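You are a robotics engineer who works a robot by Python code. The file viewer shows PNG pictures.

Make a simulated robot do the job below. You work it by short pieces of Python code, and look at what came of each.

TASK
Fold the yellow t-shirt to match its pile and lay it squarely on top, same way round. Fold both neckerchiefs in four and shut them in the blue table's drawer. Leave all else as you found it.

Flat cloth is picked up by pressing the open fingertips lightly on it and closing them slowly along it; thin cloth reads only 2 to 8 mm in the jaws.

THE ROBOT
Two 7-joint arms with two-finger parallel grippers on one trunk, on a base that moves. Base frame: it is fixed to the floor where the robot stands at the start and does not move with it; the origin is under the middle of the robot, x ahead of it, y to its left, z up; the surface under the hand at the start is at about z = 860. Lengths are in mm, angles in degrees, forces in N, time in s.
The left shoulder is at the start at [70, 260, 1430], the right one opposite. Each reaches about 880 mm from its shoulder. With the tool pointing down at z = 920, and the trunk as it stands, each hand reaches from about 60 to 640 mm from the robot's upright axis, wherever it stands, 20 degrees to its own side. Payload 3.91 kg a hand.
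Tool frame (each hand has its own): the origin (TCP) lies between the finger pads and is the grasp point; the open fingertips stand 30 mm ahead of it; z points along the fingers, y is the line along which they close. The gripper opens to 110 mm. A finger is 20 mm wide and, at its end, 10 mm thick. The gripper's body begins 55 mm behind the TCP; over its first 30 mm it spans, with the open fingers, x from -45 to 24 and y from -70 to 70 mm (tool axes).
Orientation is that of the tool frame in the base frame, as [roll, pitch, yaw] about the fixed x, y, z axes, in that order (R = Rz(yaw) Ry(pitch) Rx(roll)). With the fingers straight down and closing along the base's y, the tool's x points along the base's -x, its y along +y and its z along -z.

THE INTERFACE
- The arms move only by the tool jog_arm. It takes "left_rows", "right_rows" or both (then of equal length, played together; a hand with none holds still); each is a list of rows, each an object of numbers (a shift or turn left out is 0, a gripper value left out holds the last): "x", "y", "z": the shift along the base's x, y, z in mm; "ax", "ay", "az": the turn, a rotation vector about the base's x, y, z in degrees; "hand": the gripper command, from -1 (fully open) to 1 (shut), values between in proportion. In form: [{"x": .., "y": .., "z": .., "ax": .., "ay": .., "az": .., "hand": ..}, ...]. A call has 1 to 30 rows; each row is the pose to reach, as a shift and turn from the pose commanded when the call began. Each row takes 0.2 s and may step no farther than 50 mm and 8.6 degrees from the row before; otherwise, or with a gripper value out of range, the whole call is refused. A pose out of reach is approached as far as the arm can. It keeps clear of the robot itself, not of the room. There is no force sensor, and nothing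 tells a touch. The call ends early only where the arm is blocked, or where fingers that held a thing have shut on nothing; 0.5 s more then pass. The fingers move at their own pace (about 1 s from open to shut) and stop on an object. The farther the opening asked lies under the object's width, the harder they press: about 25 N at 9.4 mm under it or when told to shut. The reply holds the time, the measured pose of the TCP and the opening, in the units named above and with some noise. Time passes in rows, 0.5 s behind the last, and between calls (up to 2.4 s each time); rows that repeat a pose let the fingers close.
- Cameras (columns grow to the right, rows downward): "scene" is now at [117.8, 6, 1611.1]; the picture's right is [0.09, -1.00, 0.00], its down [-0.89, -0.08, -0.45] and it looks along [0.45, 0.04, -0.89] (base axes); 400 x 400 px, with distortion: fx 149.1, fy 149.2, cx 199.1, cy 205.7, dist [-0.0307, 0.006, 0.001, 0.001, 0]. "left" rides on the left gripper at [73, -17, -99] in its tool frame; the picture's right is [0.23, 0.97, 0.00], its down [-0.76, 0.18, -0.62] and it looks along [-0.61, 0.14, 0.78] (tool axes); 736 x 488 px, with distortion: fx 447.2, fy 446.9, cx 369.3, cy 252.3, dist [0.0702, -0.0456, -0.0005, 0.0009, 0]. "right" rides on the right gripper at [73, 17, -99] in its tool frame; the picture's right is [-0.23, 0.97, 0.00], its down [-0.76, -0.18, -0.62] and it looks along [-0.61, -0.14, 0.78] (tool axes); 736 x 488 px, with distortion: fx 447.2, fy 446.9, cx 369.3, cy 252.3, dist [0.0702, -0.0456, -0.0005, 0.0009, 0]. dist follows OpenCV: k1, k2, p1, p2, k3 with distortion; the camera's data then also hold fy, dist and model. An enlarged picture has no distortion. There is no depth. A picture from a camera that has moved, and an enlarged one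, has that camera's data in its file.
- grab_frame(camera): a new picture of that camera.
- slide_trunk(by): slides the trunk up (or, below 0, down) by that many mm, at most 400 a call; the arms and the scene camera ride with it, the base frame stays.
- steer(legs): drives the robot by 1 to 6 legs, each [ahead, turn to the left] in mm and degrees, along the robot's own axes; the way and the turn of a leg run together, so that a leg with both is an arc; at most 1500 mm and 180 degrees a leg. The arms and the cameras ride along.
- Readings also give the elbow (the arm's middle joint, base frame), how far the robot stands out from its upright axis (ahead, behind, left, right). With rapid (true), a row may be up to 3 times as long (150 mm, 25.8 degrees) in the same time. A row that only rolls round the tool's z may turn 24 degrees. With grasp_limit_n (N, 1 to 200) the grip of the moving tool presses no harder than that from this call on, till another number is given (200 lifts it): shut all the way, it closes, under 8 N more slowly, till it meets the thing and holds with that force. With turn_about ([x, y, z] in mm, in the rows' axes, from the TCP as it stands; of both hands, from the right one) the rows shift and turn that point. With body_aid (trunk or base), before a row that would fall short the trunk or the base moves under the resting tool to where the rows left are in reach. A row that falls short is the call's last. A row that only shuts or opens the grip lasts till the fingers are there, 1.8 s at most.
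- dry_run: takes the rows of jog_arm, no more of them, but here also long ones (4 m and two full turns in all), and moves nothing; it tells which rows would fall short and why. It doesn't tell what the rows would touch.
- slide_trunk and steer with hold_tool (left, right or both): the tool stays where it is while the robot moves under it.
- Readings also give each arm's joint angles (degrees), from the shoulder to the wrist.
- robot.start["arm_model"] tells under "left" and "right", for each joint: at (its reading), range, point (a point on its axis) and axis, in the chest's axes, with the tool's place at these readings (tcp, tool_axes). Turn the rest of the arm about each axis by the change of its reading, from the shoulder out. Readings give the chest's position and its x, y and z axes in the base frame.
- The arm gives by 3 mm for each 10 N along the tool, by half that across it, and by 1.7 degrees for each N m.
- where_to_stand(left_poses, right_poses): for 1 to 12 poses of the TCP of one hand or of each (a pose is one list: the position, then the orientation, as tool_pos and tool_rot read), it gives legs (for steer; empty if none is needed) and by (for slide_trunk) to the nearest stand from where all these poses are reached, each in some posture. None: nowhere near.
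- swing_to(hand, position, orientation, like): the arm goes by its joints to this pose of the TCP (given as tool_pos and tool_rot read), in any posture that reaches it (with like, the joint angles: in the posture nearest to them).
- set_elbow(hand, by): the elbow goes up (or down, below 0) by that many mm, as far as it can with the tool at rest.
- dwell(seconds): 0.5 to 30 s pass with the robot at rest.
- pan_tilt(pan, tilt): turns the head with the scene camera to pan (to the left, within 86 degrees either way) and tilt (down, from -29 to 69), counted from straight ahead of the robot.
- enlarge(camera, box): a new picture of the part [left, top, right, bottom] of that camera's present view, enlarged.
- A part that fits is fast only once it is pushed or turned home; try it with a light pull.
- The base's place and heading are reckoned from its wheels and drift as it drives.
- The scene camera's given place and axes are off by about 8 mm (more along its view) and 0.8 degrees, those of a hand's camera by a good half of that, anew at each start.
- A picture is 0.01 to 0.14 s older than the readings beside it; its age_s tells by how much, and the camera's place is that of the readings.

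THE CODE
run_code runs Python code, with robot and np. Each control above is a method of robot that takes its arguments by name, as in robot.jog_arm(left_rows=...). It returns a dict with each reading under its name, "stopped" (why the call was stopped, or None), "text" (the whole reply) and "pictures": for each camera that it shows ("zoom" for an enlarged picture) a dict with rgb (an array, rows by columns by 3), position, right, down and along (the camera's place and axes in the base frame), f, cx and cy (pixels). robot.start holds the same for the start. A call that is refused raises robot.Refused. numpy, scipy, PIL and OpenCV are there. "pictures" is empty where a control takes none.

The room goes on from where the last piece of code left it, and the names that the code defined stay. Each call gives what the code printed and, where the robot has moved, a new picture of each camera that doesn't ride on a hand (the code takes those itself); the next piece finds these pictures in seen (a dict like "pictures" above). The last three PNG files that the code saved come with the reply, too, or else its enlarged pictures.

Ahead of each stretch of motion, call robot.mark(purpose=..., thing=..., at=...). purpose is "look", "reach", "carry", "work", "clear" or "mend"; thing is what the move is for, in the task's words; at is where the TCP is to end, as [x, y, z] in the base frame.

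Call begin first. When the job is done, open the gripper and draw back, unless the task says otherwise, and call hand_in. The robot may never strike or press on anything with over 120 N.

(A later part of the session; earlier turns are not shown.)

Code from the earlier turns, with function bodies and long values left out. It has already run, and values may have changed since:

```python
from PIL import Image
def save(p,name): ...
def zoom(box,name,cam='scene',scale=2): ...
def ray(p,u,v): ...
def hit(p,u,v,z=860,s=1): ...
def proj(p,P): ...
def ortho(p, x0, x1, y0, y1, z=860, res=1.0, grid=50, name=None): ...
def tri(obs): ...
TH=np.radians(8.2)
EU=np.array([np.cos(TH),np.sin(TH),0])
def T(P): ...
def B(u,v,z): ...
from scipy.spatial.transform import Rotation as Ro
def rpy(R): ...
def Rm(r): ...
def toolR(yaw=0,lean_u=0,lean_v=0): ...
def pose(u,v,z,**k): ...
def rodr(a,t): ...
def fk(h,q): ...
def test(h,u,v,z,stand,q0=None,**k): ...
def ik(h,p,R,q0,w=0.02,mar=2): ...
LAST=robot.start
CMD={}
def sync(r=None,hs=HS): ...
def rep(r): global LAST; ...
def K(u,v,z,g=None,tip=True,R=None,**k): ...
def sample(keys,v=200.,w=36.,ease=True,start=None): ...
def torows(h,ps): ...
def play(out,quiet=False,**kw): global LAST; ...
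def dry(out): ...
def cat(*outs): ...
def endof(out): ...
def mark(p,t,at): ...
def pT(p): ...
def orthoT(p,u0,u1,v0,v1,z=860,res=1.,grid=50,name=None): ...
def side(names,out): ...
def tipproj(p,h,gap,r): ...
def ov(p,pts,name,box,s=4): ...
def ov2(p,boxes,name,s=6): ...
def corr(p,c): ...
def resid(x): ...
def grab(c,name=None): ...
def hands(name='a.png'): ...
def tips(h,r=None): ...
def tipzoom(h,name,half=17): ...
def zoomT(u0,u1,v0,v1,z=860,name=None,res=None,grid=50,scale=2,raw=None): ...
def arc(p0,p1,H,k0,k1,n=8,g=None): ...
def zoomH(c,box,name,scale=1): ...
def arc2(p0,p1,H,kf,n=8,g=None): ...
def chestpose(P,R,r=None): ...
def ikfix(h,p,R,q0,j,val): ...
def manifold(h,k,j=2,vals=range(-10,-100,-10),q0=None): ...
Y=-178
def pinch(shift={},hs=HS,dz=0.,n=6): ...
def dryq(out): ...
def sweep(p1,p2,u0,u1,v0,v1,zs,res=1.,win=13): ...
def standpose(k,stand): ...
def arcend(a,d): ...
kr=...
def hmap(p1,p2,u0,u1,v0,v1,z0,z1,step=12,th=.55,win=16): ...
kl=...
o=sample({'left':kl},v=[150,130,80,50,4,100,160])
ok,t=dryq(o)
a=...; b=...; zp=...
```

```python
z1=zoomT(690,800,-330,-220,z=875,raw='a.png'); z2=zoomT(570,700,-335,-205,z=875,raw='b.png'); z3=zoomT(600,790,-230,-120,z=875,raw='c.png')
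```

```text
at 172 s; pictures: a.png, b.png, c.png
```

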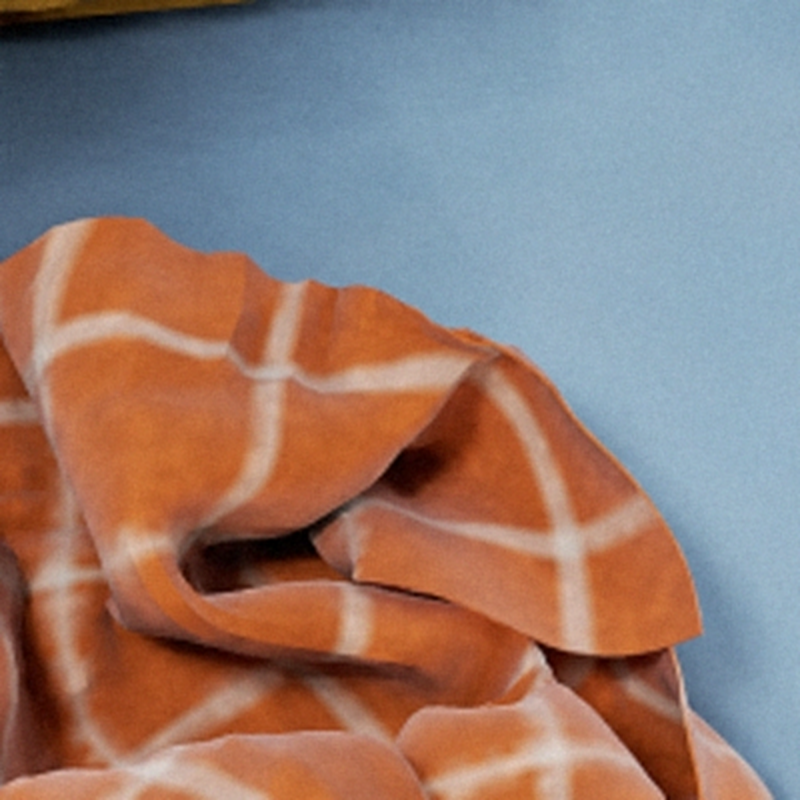

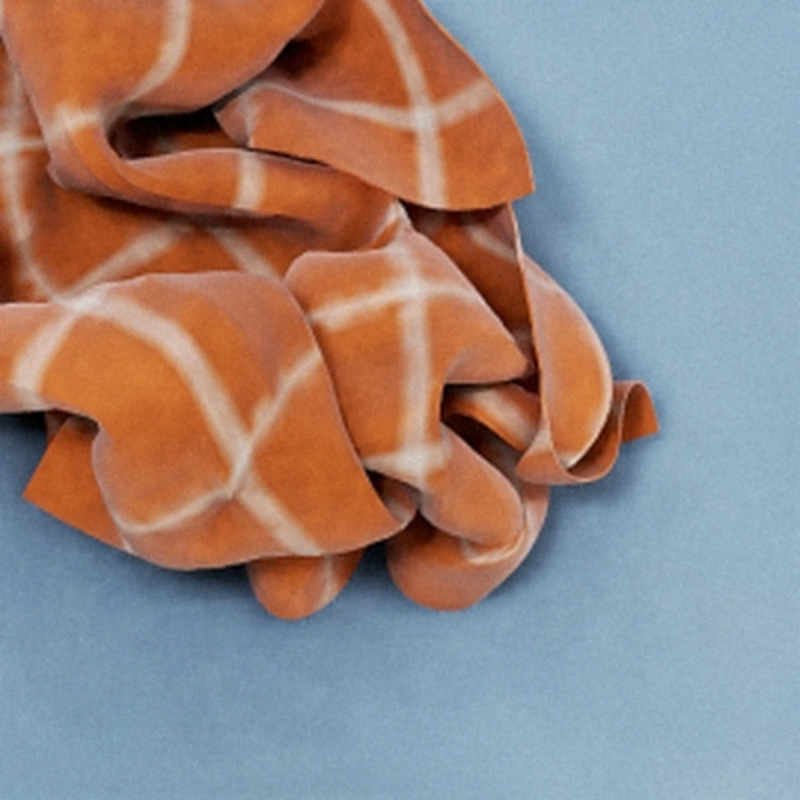

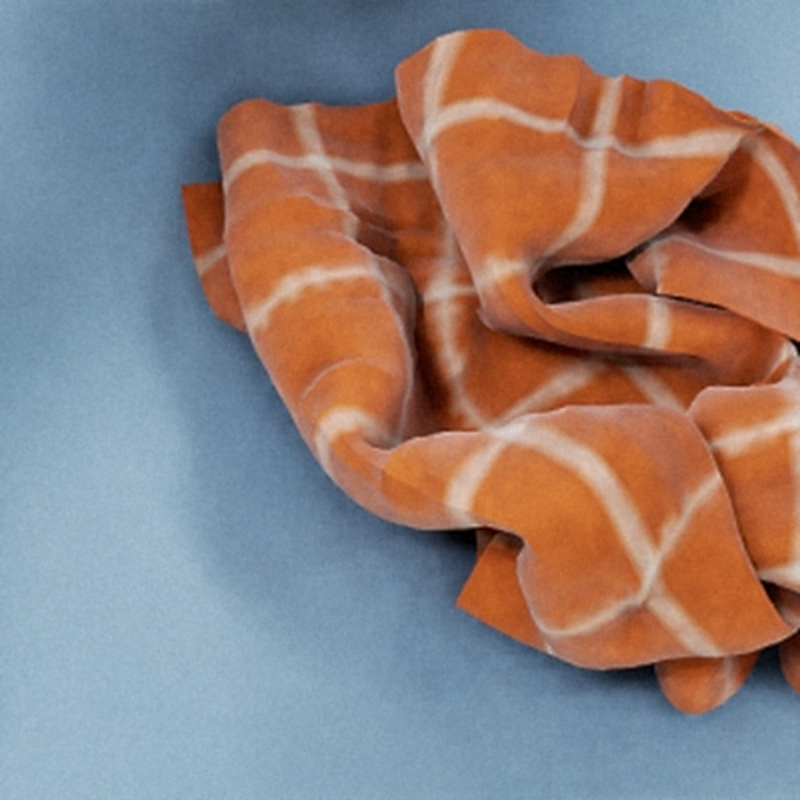

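```python
for lu in (14,18,22):
    kl=[K(810,-95,960,36,yaw=-135,lean_u=lu+4),K(750,-120,915,34,yaw=-90,lean_u=lu-4)]
    kr=[K(770,-380,985,40,yaw=0,lean_u=lu+16),K(680,-312,935,36,yaw=0,lean_u=lu+12)]
    o=sample({'left':kl,'right':kr},v=150,w=40); ok,t=dryq(o); print(lu,ok,t[:600])
    if ok: break
st=(300.5,-23.6,1379.6)
```

```text
14 True every row is in reach
at 172 s; pictures: scene
```

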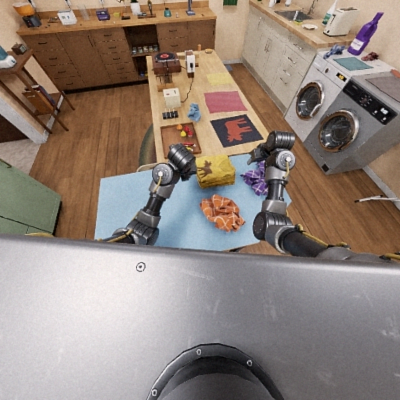

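```python
mark('reach','orange neckerchief',B(750,-125,945))
r=robot.steer(legs=[[-120,0]]); sync(r); rep(r)
for lu in (4,8,12):
    kl=[K(748,-75,950,36,yaw=-135,lean_u=lu+8),K(750,-112,915,34,yaw=-90,lean_u=lu)]
    kr=[K(720,-360,960,40,yaw=0,lean_u=20),K(684,-315,925,36,yaw=0,lean_u=15)]
    o=sample({'left':kl,'right':kr},v=150,w=40); ok,t=dryq(o); print(lu,ok,t[:600])
    if ok: break
if ok:
    play(o); a,b=hands('a.png'); zo=zoomT(560,840,-380,-100,z=865,name='b.png',grid=25)
    orthoT(a,660,840,-220,-40,861,.3,25,'t3.png'); orthoT(b,610,790,-400,-220,872,.3,25,'t4.png'); side(['t3.png','t4.png'],'c.png'); Image.open('a.png').save('a.png');Image.open('b.png').save('b.png');Image.open('c.png').save('c.png')
```

```text
left uvz [ 734.3  -35.9 1012.4] dev [0. 0. 0.] ang 0.0 gap 45.8 q [  23   -3  -21  104  -22 -110 -120] elb [ 482.  160. 1042.]
right uvz [ 743.4 -395.4 1016.1] dev [0. 0. 0.] ang 0.0 gap 44.5 q [ 32  -7   8  86  -9 -95 -14] elb [ 397. -288. 1076.]
t 174.2 stopped: None base [176.9, 34.9, -8.9] chest z 1379.5
4 True every row is in reach
left uvz [ 746.8 -111.3  945.2] dev [-1.2  0.7  0.3] ang 0.2 gap 35.8 q [  32  -10  -26   73   11 -103  -56] elb [ 510.   96. 1079.]
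right uvz [ 675.4 -314.7  955. ] dev [-0.8  0.3  1. ] ang 0.3 gap 35.5 q [  20   -6   -5   94   -7 -100   -4] elb [ 336. -265. 1037.]
t 177.3 stopped: None base [176.9, 34.9, -8.9] chest z 1379.6
at 177 s; pictures: scene, a.png, b.png, c.png
```

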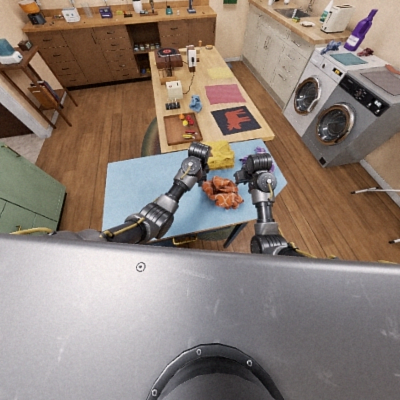

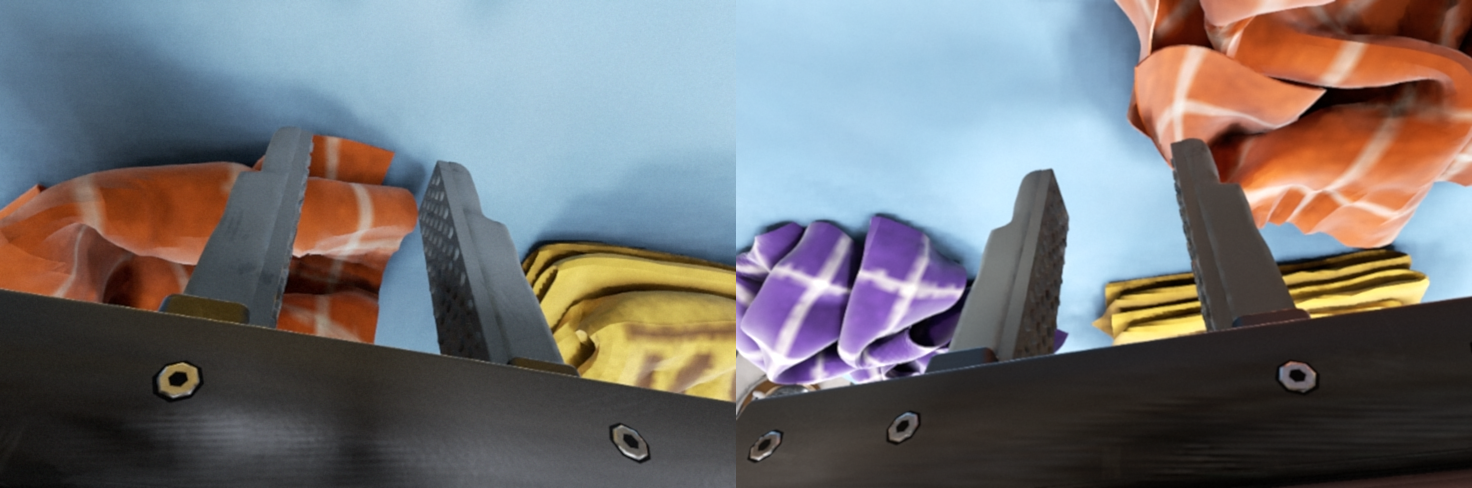

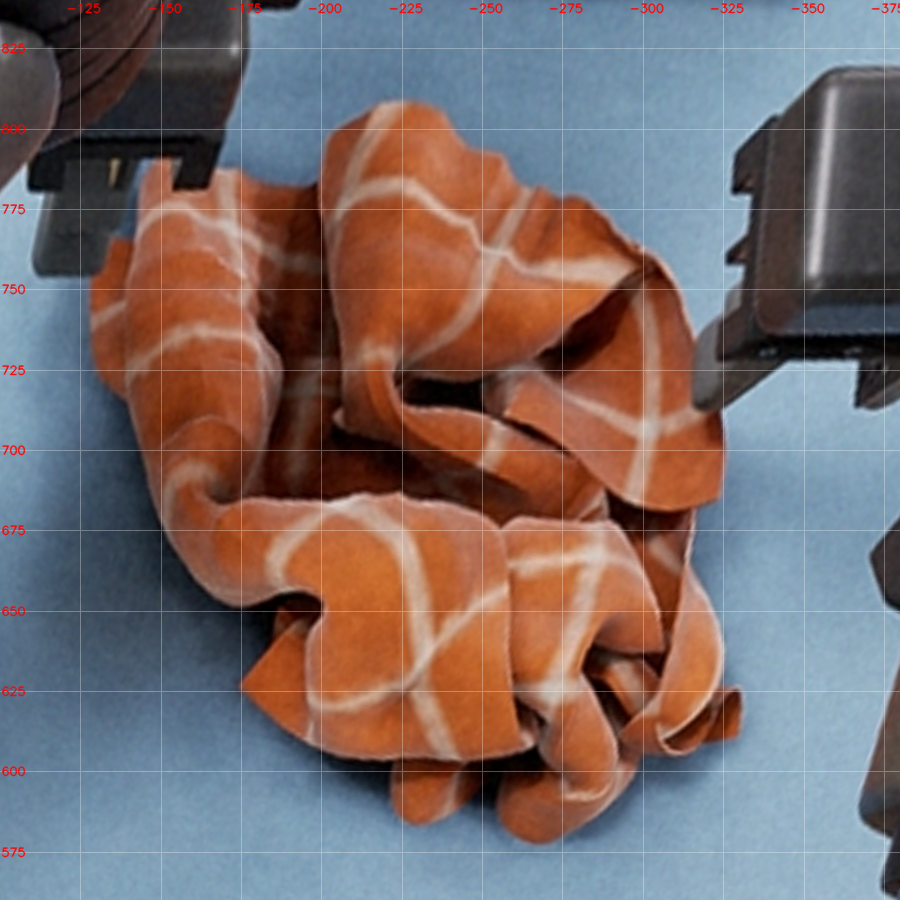

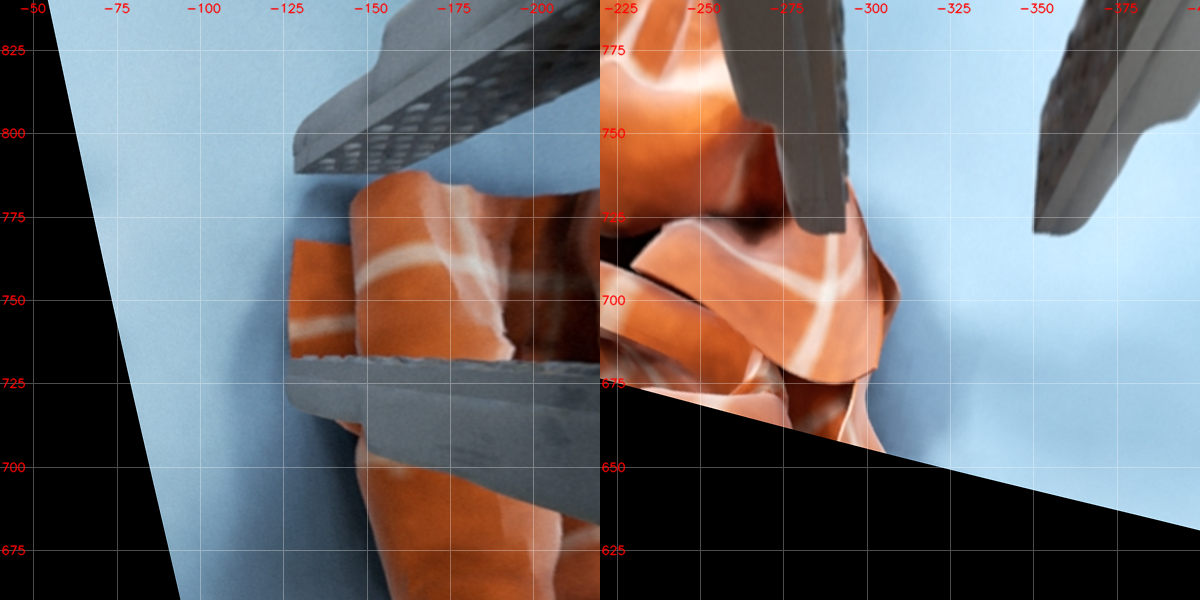

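```python
def triT(items):
    """items: (picture,u,v,z) = point as it appears in a rectified picture at height z"""
    obs=[(p,*proj(p,B(u,v,z))[0],1) for p,u,v,z in items]; X,e=tri(obs); return T(X),e
print('corner3',triT([(zo,685,-323,865),(b,679,-302.5,872)]))
print('cross',triT([(zo,708,-301,865),(b,700,-288,872)]))
print('line end',triT([(zo,683,-298,865),(b,679,-278,872)]))
print('line end2',triT([(zo,712,-322,865),(b,714,-300,872)]))
print('tip',triT([(zo,712,-257,865),(b,711,-230,872)]))
print('corner1',triT([(zo,766,-131,865),(a,768,-128,861)]),triT([(zo,739,-129,865),(a,740,-126.5,861)]))
print('roll',triT([(zo,775,-155,865),(a,761,-163,861)]))
```

```text
corner3 (array([ 657.2, -302.1,  910.8]), [np.float64(1.8), np.float64(1.8)])
cross (array([ 690.7, -289.9,  888.9]), [np.float64(2.8), np.float64(2.8)])
line end (array([ 660.9, -282.3,  903. ]), [np.float64(0.8), np.float64(0.8)])
line end2 (array([ 682.5, -300.6,  911.7]), [np.float64(1.4), np.float64(1.4)])
tip (array([ 687.9, -243.4,  902.5]), [np.float64(1.4), np.float64(1.4)])
corner1 (array([ 769.7, -130.9,  857.8]), [np.float64(1.5), np.float64(1.5)]) (array([ 740.8, -128.3,  860.6]), [np.float64(1.6), np.float64(1.6)])
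roll (array([ 757.7, -148.8,  886.4]), [np.float64(2.7), np.float64(2.7)])
at 177 s; pictures: none, as the robot has not moved
```

```python
sync()
kl=[K(754,-122,885,35,yaw=-90,lean_u=1),K(755,-127,866,35,yaw=-90,lean_u=-1.5),K(755,-130,858.8,35,yaw=-90,lean_u=-1.5)]
kr=[K(676,-300,918,32,yaw=0,lean_u=15),K(674,-298,898,32,yaw=0,lean_u=15),K(674,-298,893,32,yaw=0,lean_u=15)]
o=sample({'left':kl,'right':kr},v=[100,70,25]); ok,t=dryq(o); print(ok,t[:600])
if ok:
    mark('reach','orange neckerchief',o['left'][-1][0]); play(o); hands('b.png')
    play(pinch({'left':-EU*10},n=7)); hands('a.png'); Image.open('b.png').save('b.png'); Image.open('a.png').save('a.png')
```

```text
True every row is in reach
left uvz [ 756.3 -129.9  890.5] dev [0.5 0.1 1.7] ang 0.2 gap 35.8 q [ 36 -14 -17  53  -2 -93 -49] elb [ 523.   69. 1102.]
right uvz [ 665.6 -298.   922.1] dev [-0.6  0.   0.1] ang 0.5 gap 32.6 q [ 17  -6  -8  92  -7 -95  -2] elb [ 319. -262. 1030.]
t 179.1 stopped: None base [176.9, 34.9, -8.9] chest z 1379.7
left uvz [ 747.1 -130.2  890.8] dev [ 1.3 -0.2  2. ] ang 0.5 gap 1.9 q [ 34 -14 -16  56  -9 -94 -42] elb [ 518.   74. 1096.]
right uvz [ 665.9 -294.4  922. ] dev [-0.3  0.6  0. ] ang 0.4 gap 1.9 q [ 17  -6  -9  92  -7 -95  -2] elb [ 318. -261. 1030.]
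t 185.9 stopped: None base [177.0, 34.8, -8.9] chest z 1380.1
at 186 s; pictures: scene, t2.png, b.png, a.png
```

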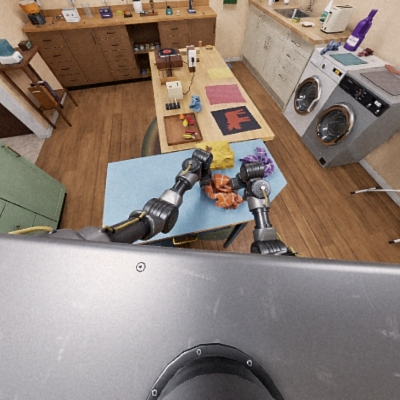

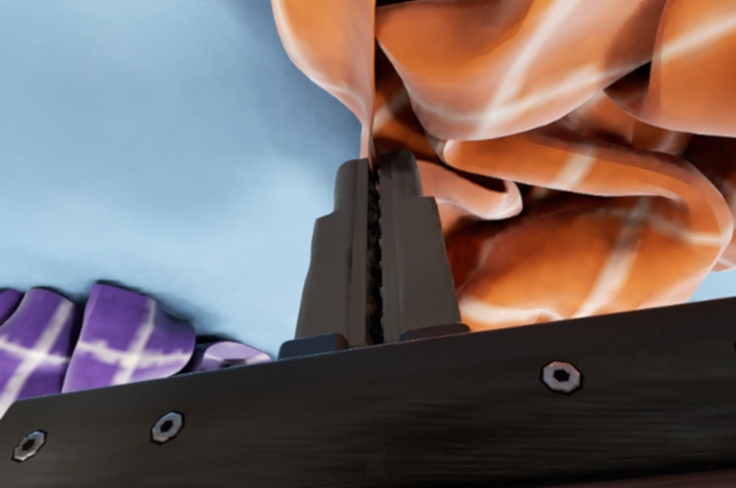

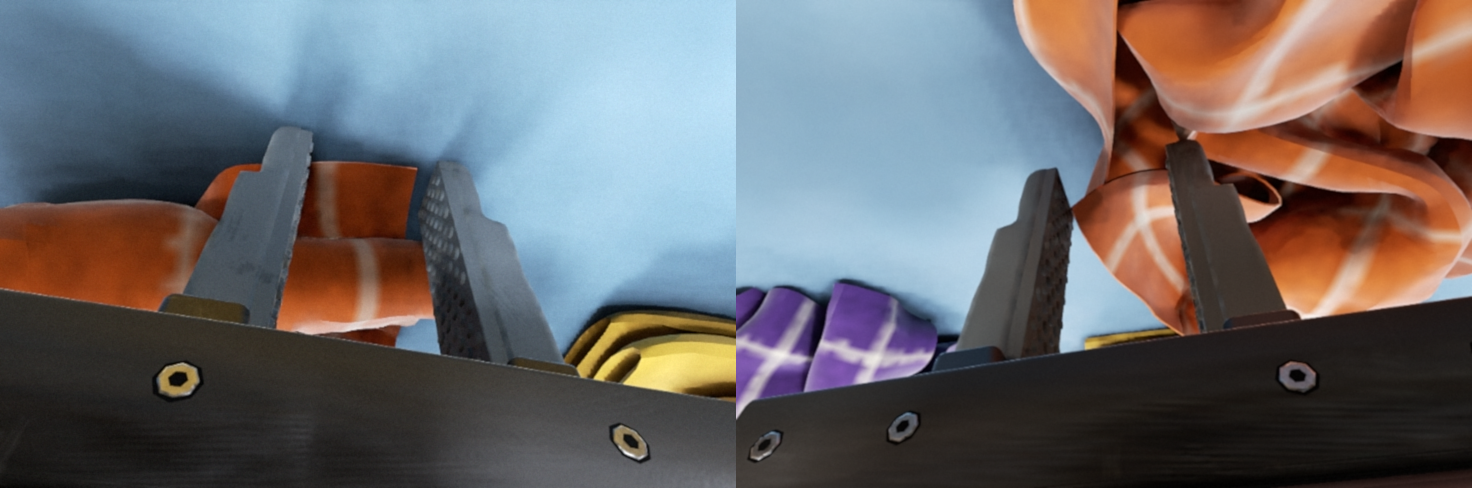

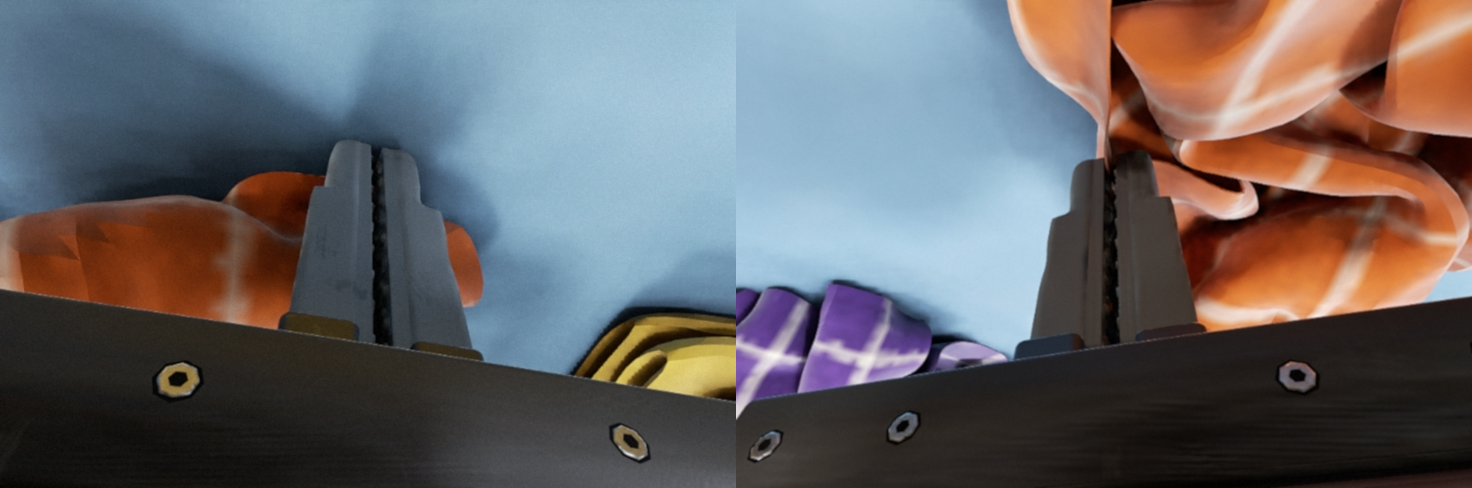

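```python
def KR(x,y,z,g=None,yaw=0,lx=0,ly=0):
    """key pose in the robot's present frame; (x,y,z) is the fingertip centre"""
    bx,by,bh=LAST['robot x, y, heading']; Rn=Ro.from_euler('z',bh,degrees=True).as_matrix()
    R=Rn@Ro.from_rotvec(np.radians([ly,-lx,0])).as_matrix()@Rm([180,0,180+yaw])
    return (Rn@np.array([x,y,z],float)+np.array([bx,by,0])-30*R[:,2],R,g)
def toRobot(P):
    bx,by,bh=LAST['robot x, y, heading']; Rn=Ro.from_euler('z',bh,degrees=True).as_matrix(); return (np.array(P,float)-np.array([bx,by,0]))@Rn
def tipR(h): return toRobot(CMD[h][0]+30*CMD[h][1][:,2])
print(tipR('left'),tipR('right'))
kl=[KR(582,55,900,yaw=-78,lx=6),KR(590,90,980,yaw=-85,lx=20),KR(600,110,1060,yaw=-90,lx=35)]
kr=[KR(565,-155,935,yaw=30,lx=22),KR(585,-158,995,yaw=60,lx=32),KR(600,-160,1060,yaw=90,lx=35)]
o=sample({'left':kl,'right':kr},v=120); ok,t=dryq(o); print(ok,t[:600])
if ok:
    mark('work','orange neckerchief',o['left'][-1][0]); play(o); hands('a.png'); z=zoom([140,110,290,260],'b.png'); Image.open('a.png').save('a.png')
```

```text
[580.8  33.  858.8] [ 561.5 -145.5  893. ]
True every row is in reach
left uvz [ 769.6  -56.5 1084.9] dev [0.1 0.5 0.3] ang 0.2 gap 1.9 q [  26   -2  -20  109  -21 -102  -49] elb [ 504.  160. 1054.]
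right uvz [ 689.9 -314.7 1084.2] dev [-0.3  0.4 -0.4] ang 0.5 gap 1.9 q [  23   -5   -6  112  -32 -102  -54] elb [ 353. -275. 1047.]
t 188.7 stopped: None base [176.9, 34.9, -8.9] chest z 1380.0
at 191 s; pictures: scene, t2.png, b.png, a.png
```

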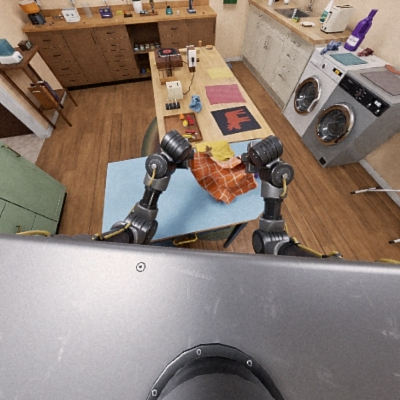

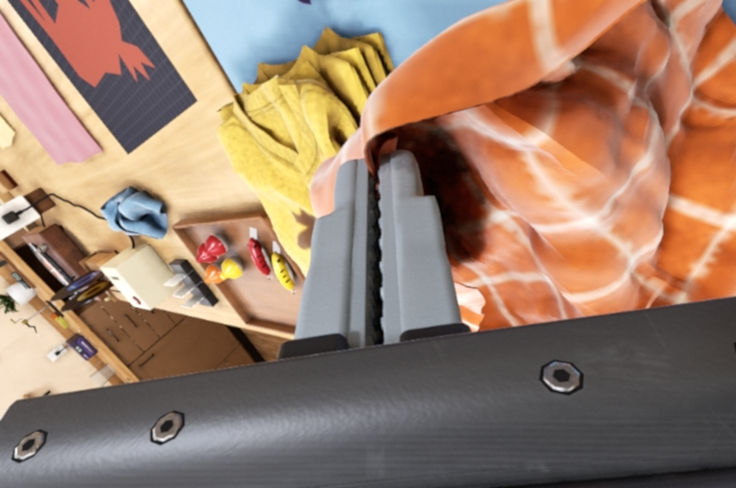

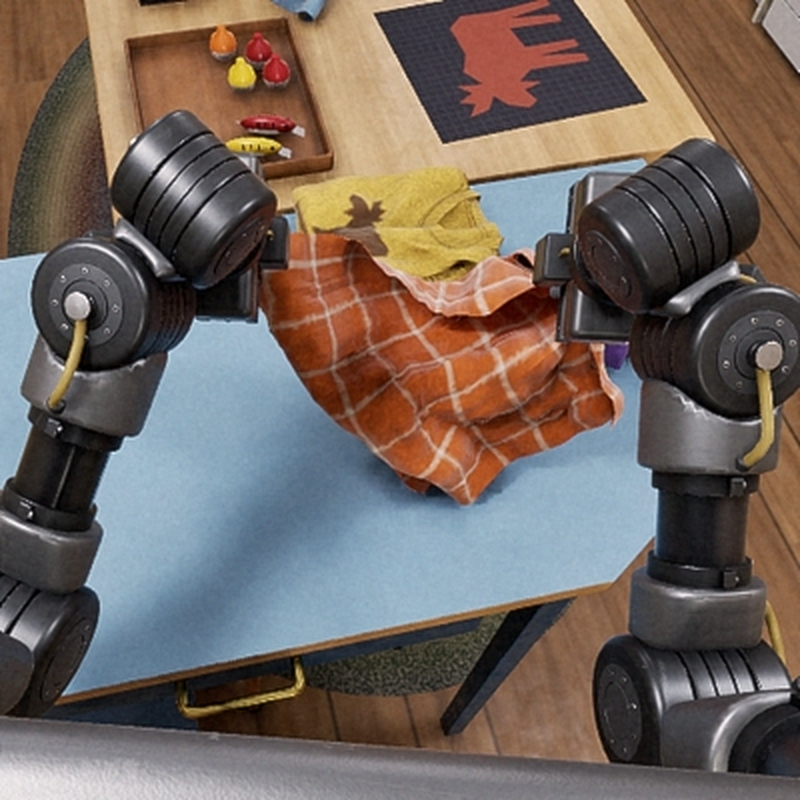

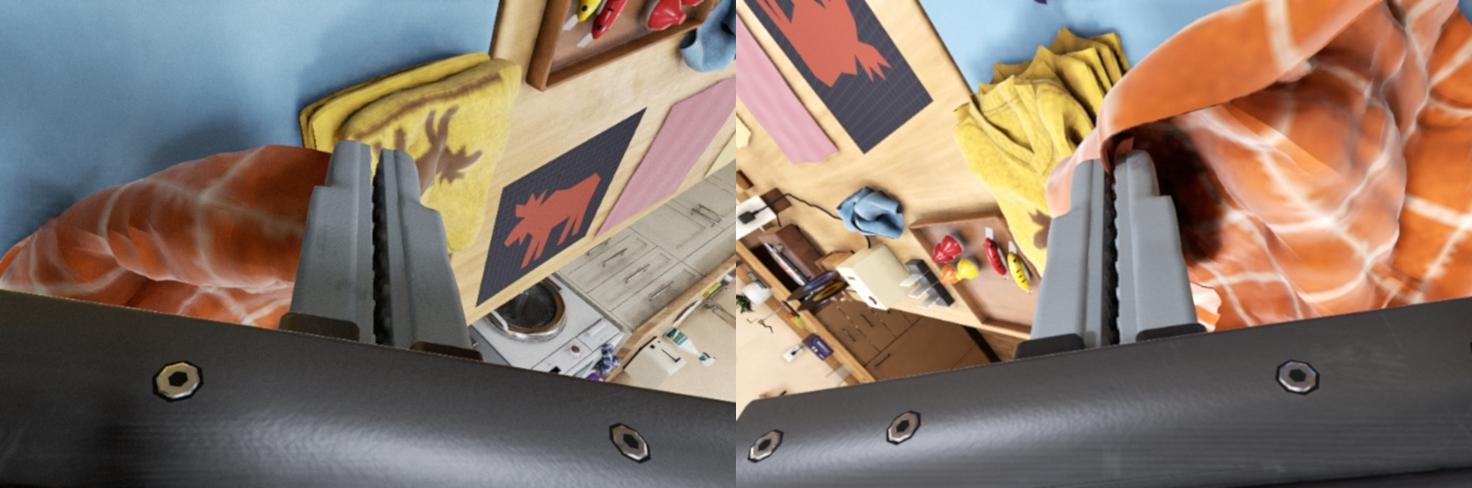

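```python
kl=[KR(625,135,1150,yaw=-90,lx=48),KR(650,148,1235,yaw=-90,lx=60)]
kr=[KR(625,-155,1150,yaw=90,lx=48),KR(650,-148,1235,yaw=90,lx=60)]
o=sample({'left':kl,'right':kr},v=150); ok,t=dryq(o); print(ok,t[:600])
if ok:
    mark('work','orange neckerchief',o['left'][-1][0]); play(o); hands('a.png'); z=zoom([140,80,290,230],'b.png'); Image.open('a.png').save('a.png')
```

```text
True every row is in reach
left uvz [ 820.1  -33.  1250.2] dev [ 0.1 -0.3  0.2] ang 0.1 gap 1.9 q [ 38   4 -19 119 -25 -98 -46] elb [ 576.  177. 1100.]
right uvz [ 732.3 -316.1 1249.3] dev [-0.7 -0.4 -0.7] ang 0.4 gap 1.9 q [ 38   1 -14 119 -34 -98 -44] elb [ 416. -332. 1098.]
t 193.3 stopped: None base [176.9, 34.9, -8.9] chest z 1379.1
at 195 s; pictures: scene, t2.png, b.png, a.png
```

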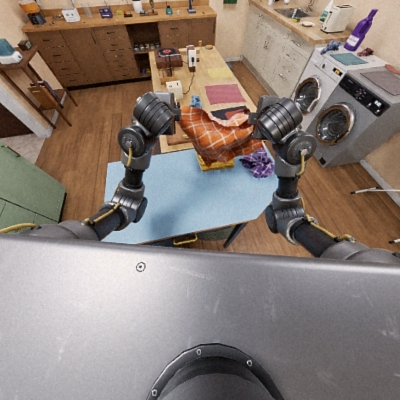

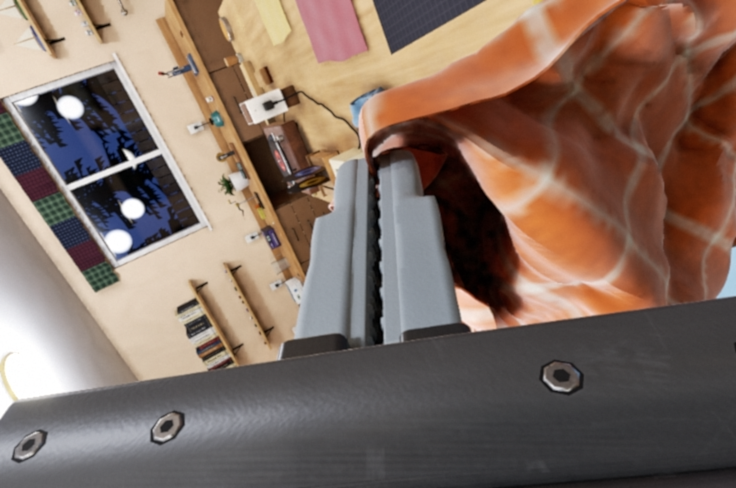

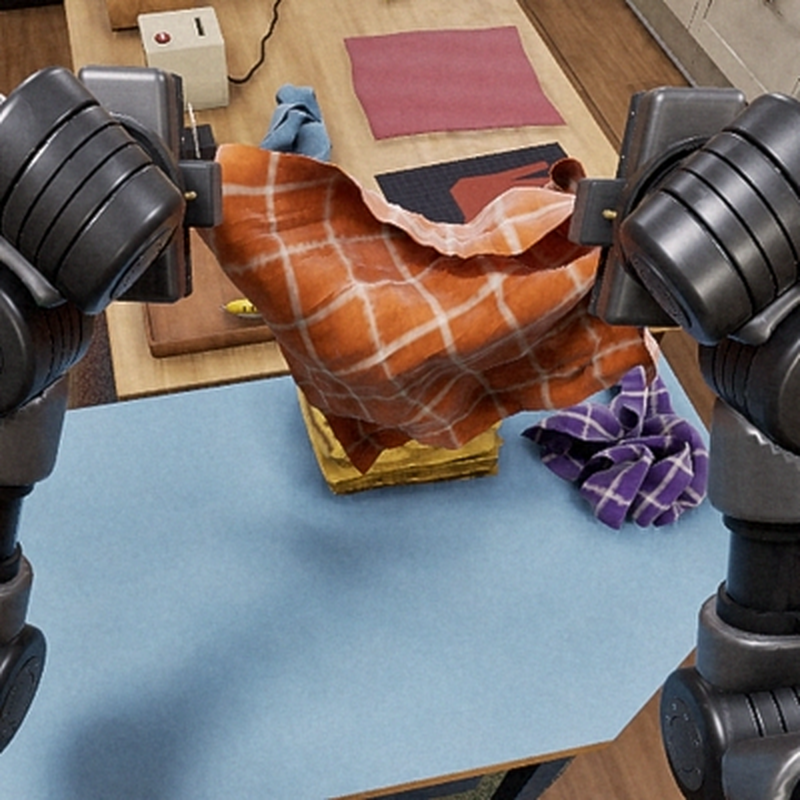

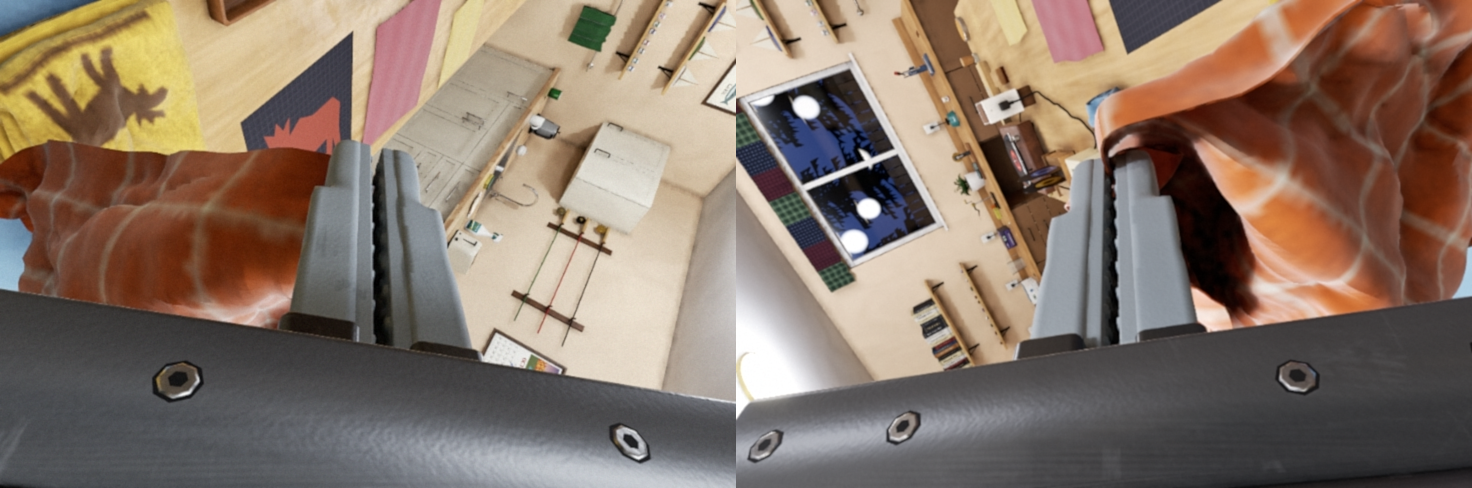

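```python
o=sample({'left':[KR(650,170,1235,yaw=-90,lx=60)],'right':[KR(650,-170,1235,yaw=90,lx=60)]},v=60); ok,t=dryq(o); print(ok,t[:600])
if ok:
    mark('work','orange neckerchief',o['left'][-1][0]); play(o); hands('a.png'); z=zoom([140,80,290,230],'b.png'); Image.open('a.png').save('a.png')
```

```text
True every row is in reach
left uvz [ 826.5  -11.8 1250.2] dev [-0.  -0.1  0.2] ang 0.1 gap 1.9 q [ 36   3 -13 120 -24 -97 -53] elb [ 566.  174. 1092.]
right uvz [ 725.5 -336.5 1249.5] dev [-1.   0.1 -0.5] ang 0.4 gap 1.9 q [ 36  -1  -9 120 -33 -98 -50] elb [ 410. -324. 1091.]
t 195.9 stopped: None base [176.9, 34.9, -8.9] chest z 1379.1
at 198 s; pictures: scene, t2.png, b.png, a.png
```

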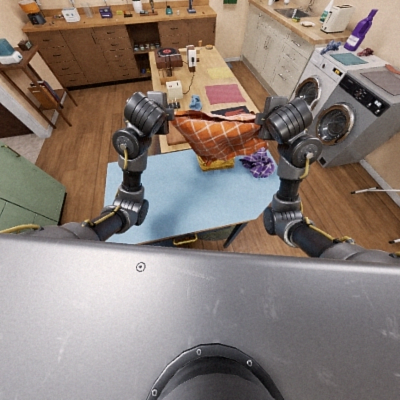

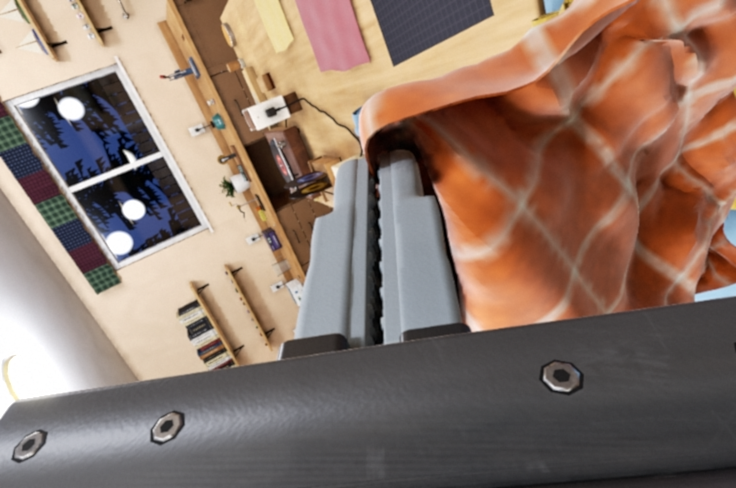

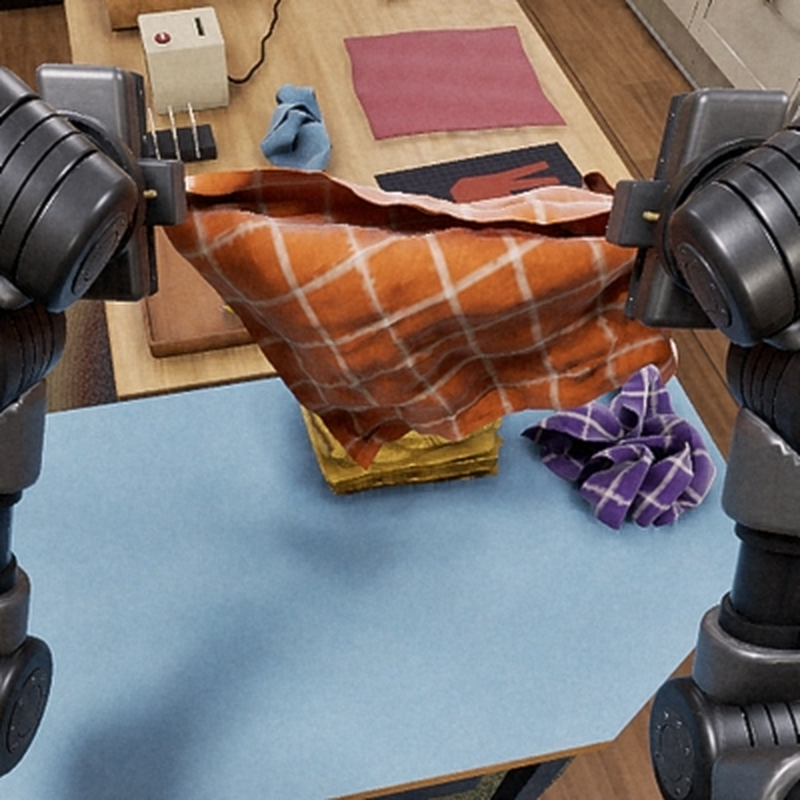

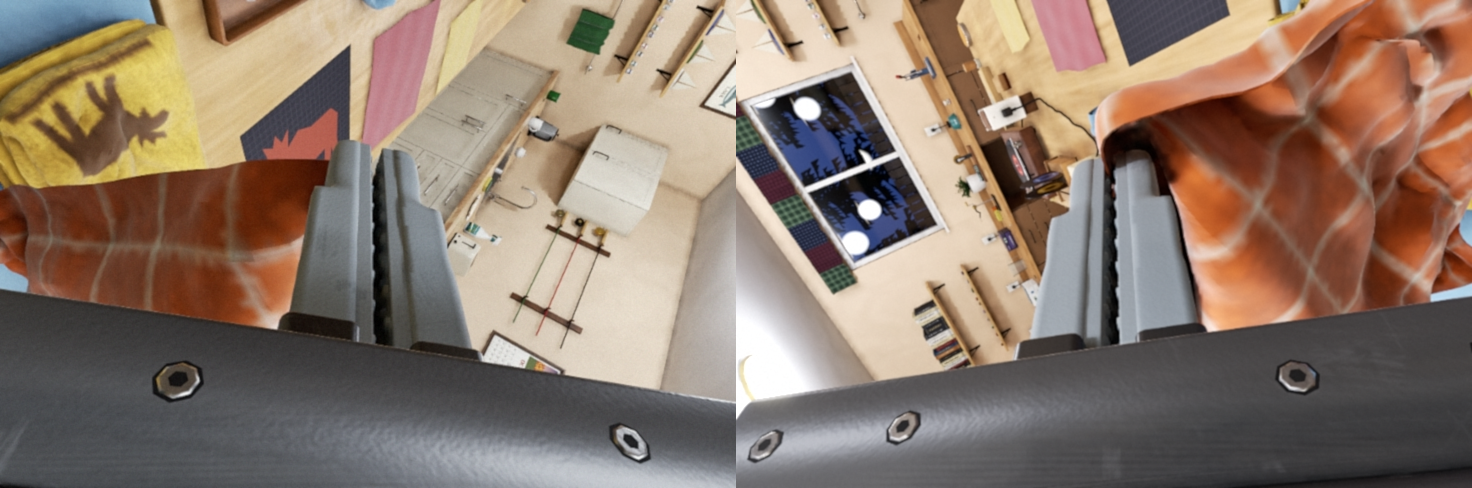

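```python
mark('carry','orange neckerchief',B(580,50,905))
r=robot.steer(legs=[[85,24]]); sync(r); rep(r)
pts=[(700,1190,58),(640,1120,54),(560,1045,50),(470,970,45),(385,910,40),(315,880,35)]
kl=[KR(x,200,z,yaw=-90,lx=l) for x,z,l in pts]; kr=[KR(x,-140,z,yaw=90,lx=l) for x,z,l in pts]
o=sample({'left':kl,'right':kr},v=170); ok,t=dryq(o); print(ok,t[:600]); print(T(kl[-1][0]),T(kr[-1][0]),T(kl[0][0]),T(kr[0][0]))
z=zoom([140,80,290,230],'b.png')
```

```text
left uvz [ 866.4  242.9 1249.6] dev [0. 0. 0.] ang 0.0 gap 1.9 q [ 36   3 -13 120 -24 -97 -53] elb [ 552.  307. 1092.]
right uvz [ 904.3  -95.1 1248.9] dev [0. 0. 0.] ang 0.0 gap 1.9 q [ 36   0  -9 120 -33 -98 -50] elb [ 610. -213. 1091.]
t 199.7 stopped: None base [265.7, 42.6, 14.5] chest z 1379.1
True every row is in reach
[543.1 235.7 904.6] [ 580.4 -102.2  904.6] [ 917.6  277.1 1205.9] [ 954.9  -60.9 1205.9]
at 201 s; pictures: scene, b.png
```

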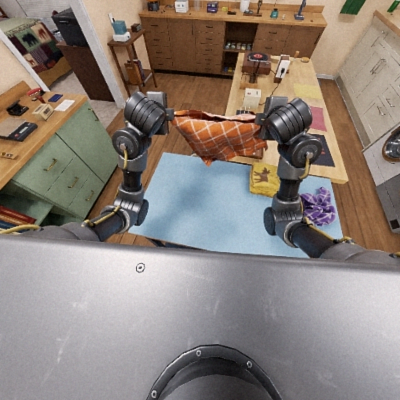

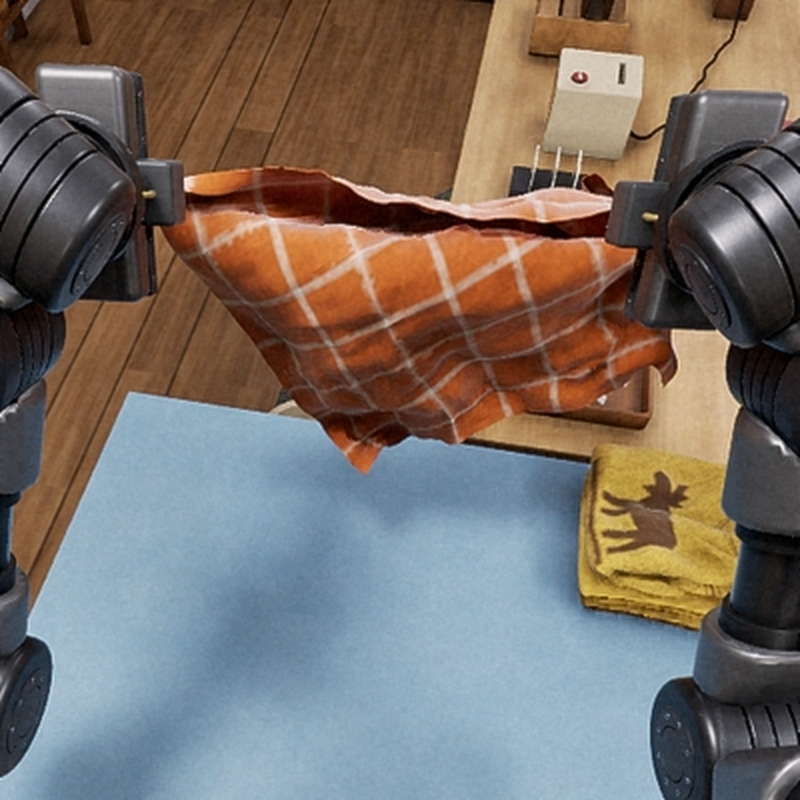

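```python
def KD(u,v,z,g=None,d=0,lean=0,yaw=0,side_=0):
    """like K, in a frame turned by d degrees from the table's; lean swings the fingertips along that frame's ahead"""
    R=Ro.from_euler('z',np.degrees(TH)+d,degrees=True).as_matrix()@Ro.from_rotvec(np.radians([side_,-lean,0])).as_matrix()@Rm([180,0,180+yaw])
    return (B(u,v,z)-30*R[:,2],R,g)
dd=20; e=np.array([np.cos(np.radians(dd)),np.sin(np.radians(dd))]); n=np.array([e[1],-e[0]])
PL=np.array([578.,272]); PR=PL+338*n
pts=[(325,1185,58),(270,1115,54),(200,1040,50),(130,970,45),(60,912,40),(0,882,35)]
kl=[KD(*(PL+s*e),z,d=dd,lean=l,yaw=-90) for s,z,l in pts]; kr=[KD(*(PR+s*e),z,d=dd,lean=l,yaw=90) for s,z,l in pts]
o=sample({'left':kl,'right':kr},v=170); ok,t=dryq(o); print(PR,ok,t[:600])
if ok:
    mark('work','orange neckerchief',o['left'][-1][0]); play(o); hands('a.png'); zo=zoomT(520,1040,-150,400,name='b.png'); Image.open('a.png').save('a.png')
```

```text
[693.6 -45.6] True every row is in reach
left uvz [560.7 265.  907.5] dev [-1.1 -1.1  0.9] ang 0.2 gap 1.9 q [ 13  39 -61 130 -56 -96  45] elb [ 368.  497. 1081.]
right uvz [676.5 -52.8 907.2] dev [-1.  -1.3  0.6] ang 0.3 gap 1.9 q [ 31  32 -84 118  -3 -78 -13] elb [ 560. -400. 1091.]
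t 205.4 stopped: None base [265.6, 42.6, 14.5] chest z 1379.1
at 206 s; pictures: scene, t2.png, b.png, a.png
```

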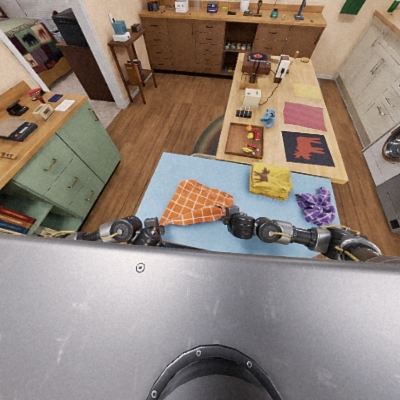

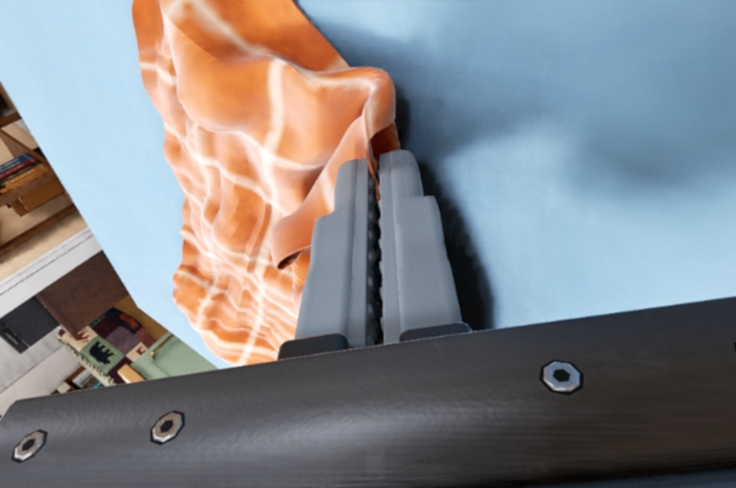

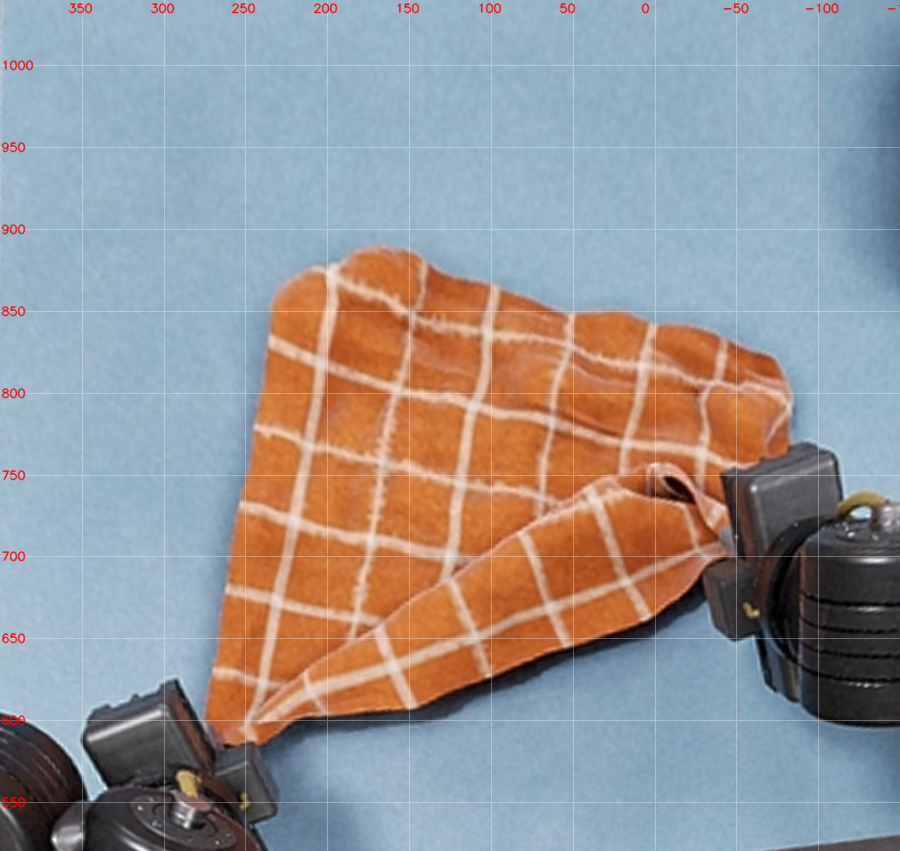

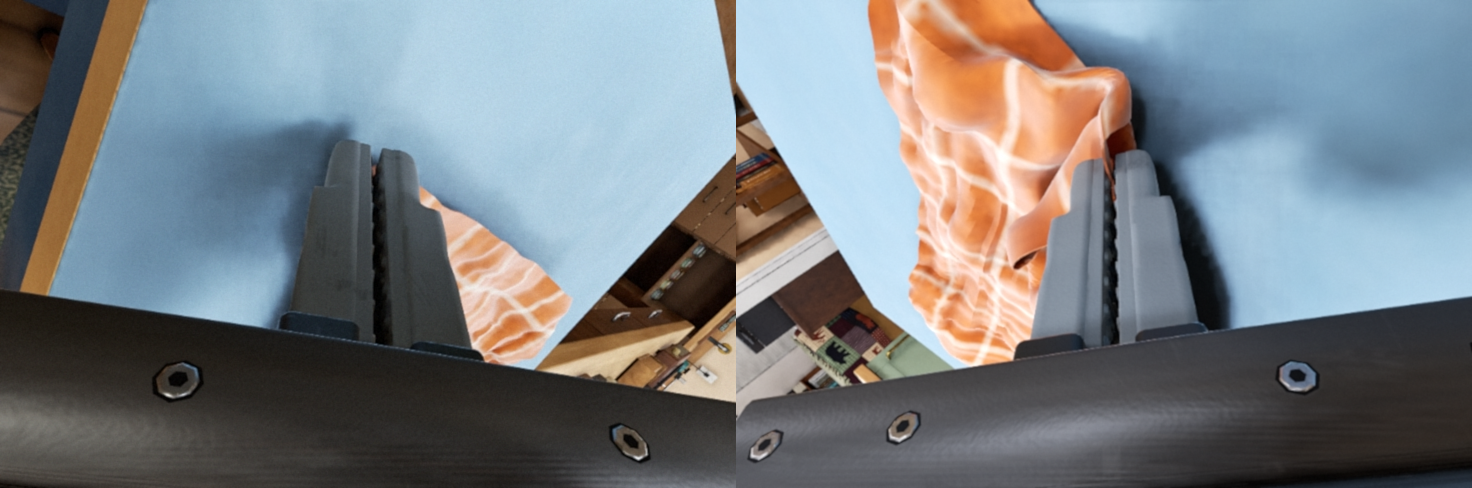

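```python
kr=[KD(694,-46,886,26,d=20,lean=33,yaw=90),KD(684,-66,915,30,d=20,lean=26,yaw=90),KD(725,-40,935,34,d=10,lean=15,yaw=90)]
o=sample({'right':kr},v=[20,100,120]); ok,t=dryq(o); print(ok,t[:600])
if ok:
    mark('mend','orange neckerchief',o['right'][-1][0]); play(o); b=grab('right','a.png'); zo=zoomT(660,860,-120,80,z=865,name='b.png',grid=25); orthoT(b,660,860,-120,80,865,2/9,25,'c.png')
```

```text
True every row is in reach
left uvz [561.2 265.5 907.4] dev [-0.6 -0.6  0.8] ang 0.2 gap 1.9 q [ 13  39 -61 130 -56 -96  45] elb [ 367.  497. 1081.]
right uvz [716.9 -42.  964.6] dev [-0.4 -0.6  0.6] ang 0.2 gap 34.6 q [   8   -2  -25  114  -13 -109  -57] elb [ 442. -211. 1009.]
t 208.2 stopped: None base [265.6, 42.6, 14.5] chest z 1379.0
at 208 s; pictures: scene, a.png, b.png, c.png
```

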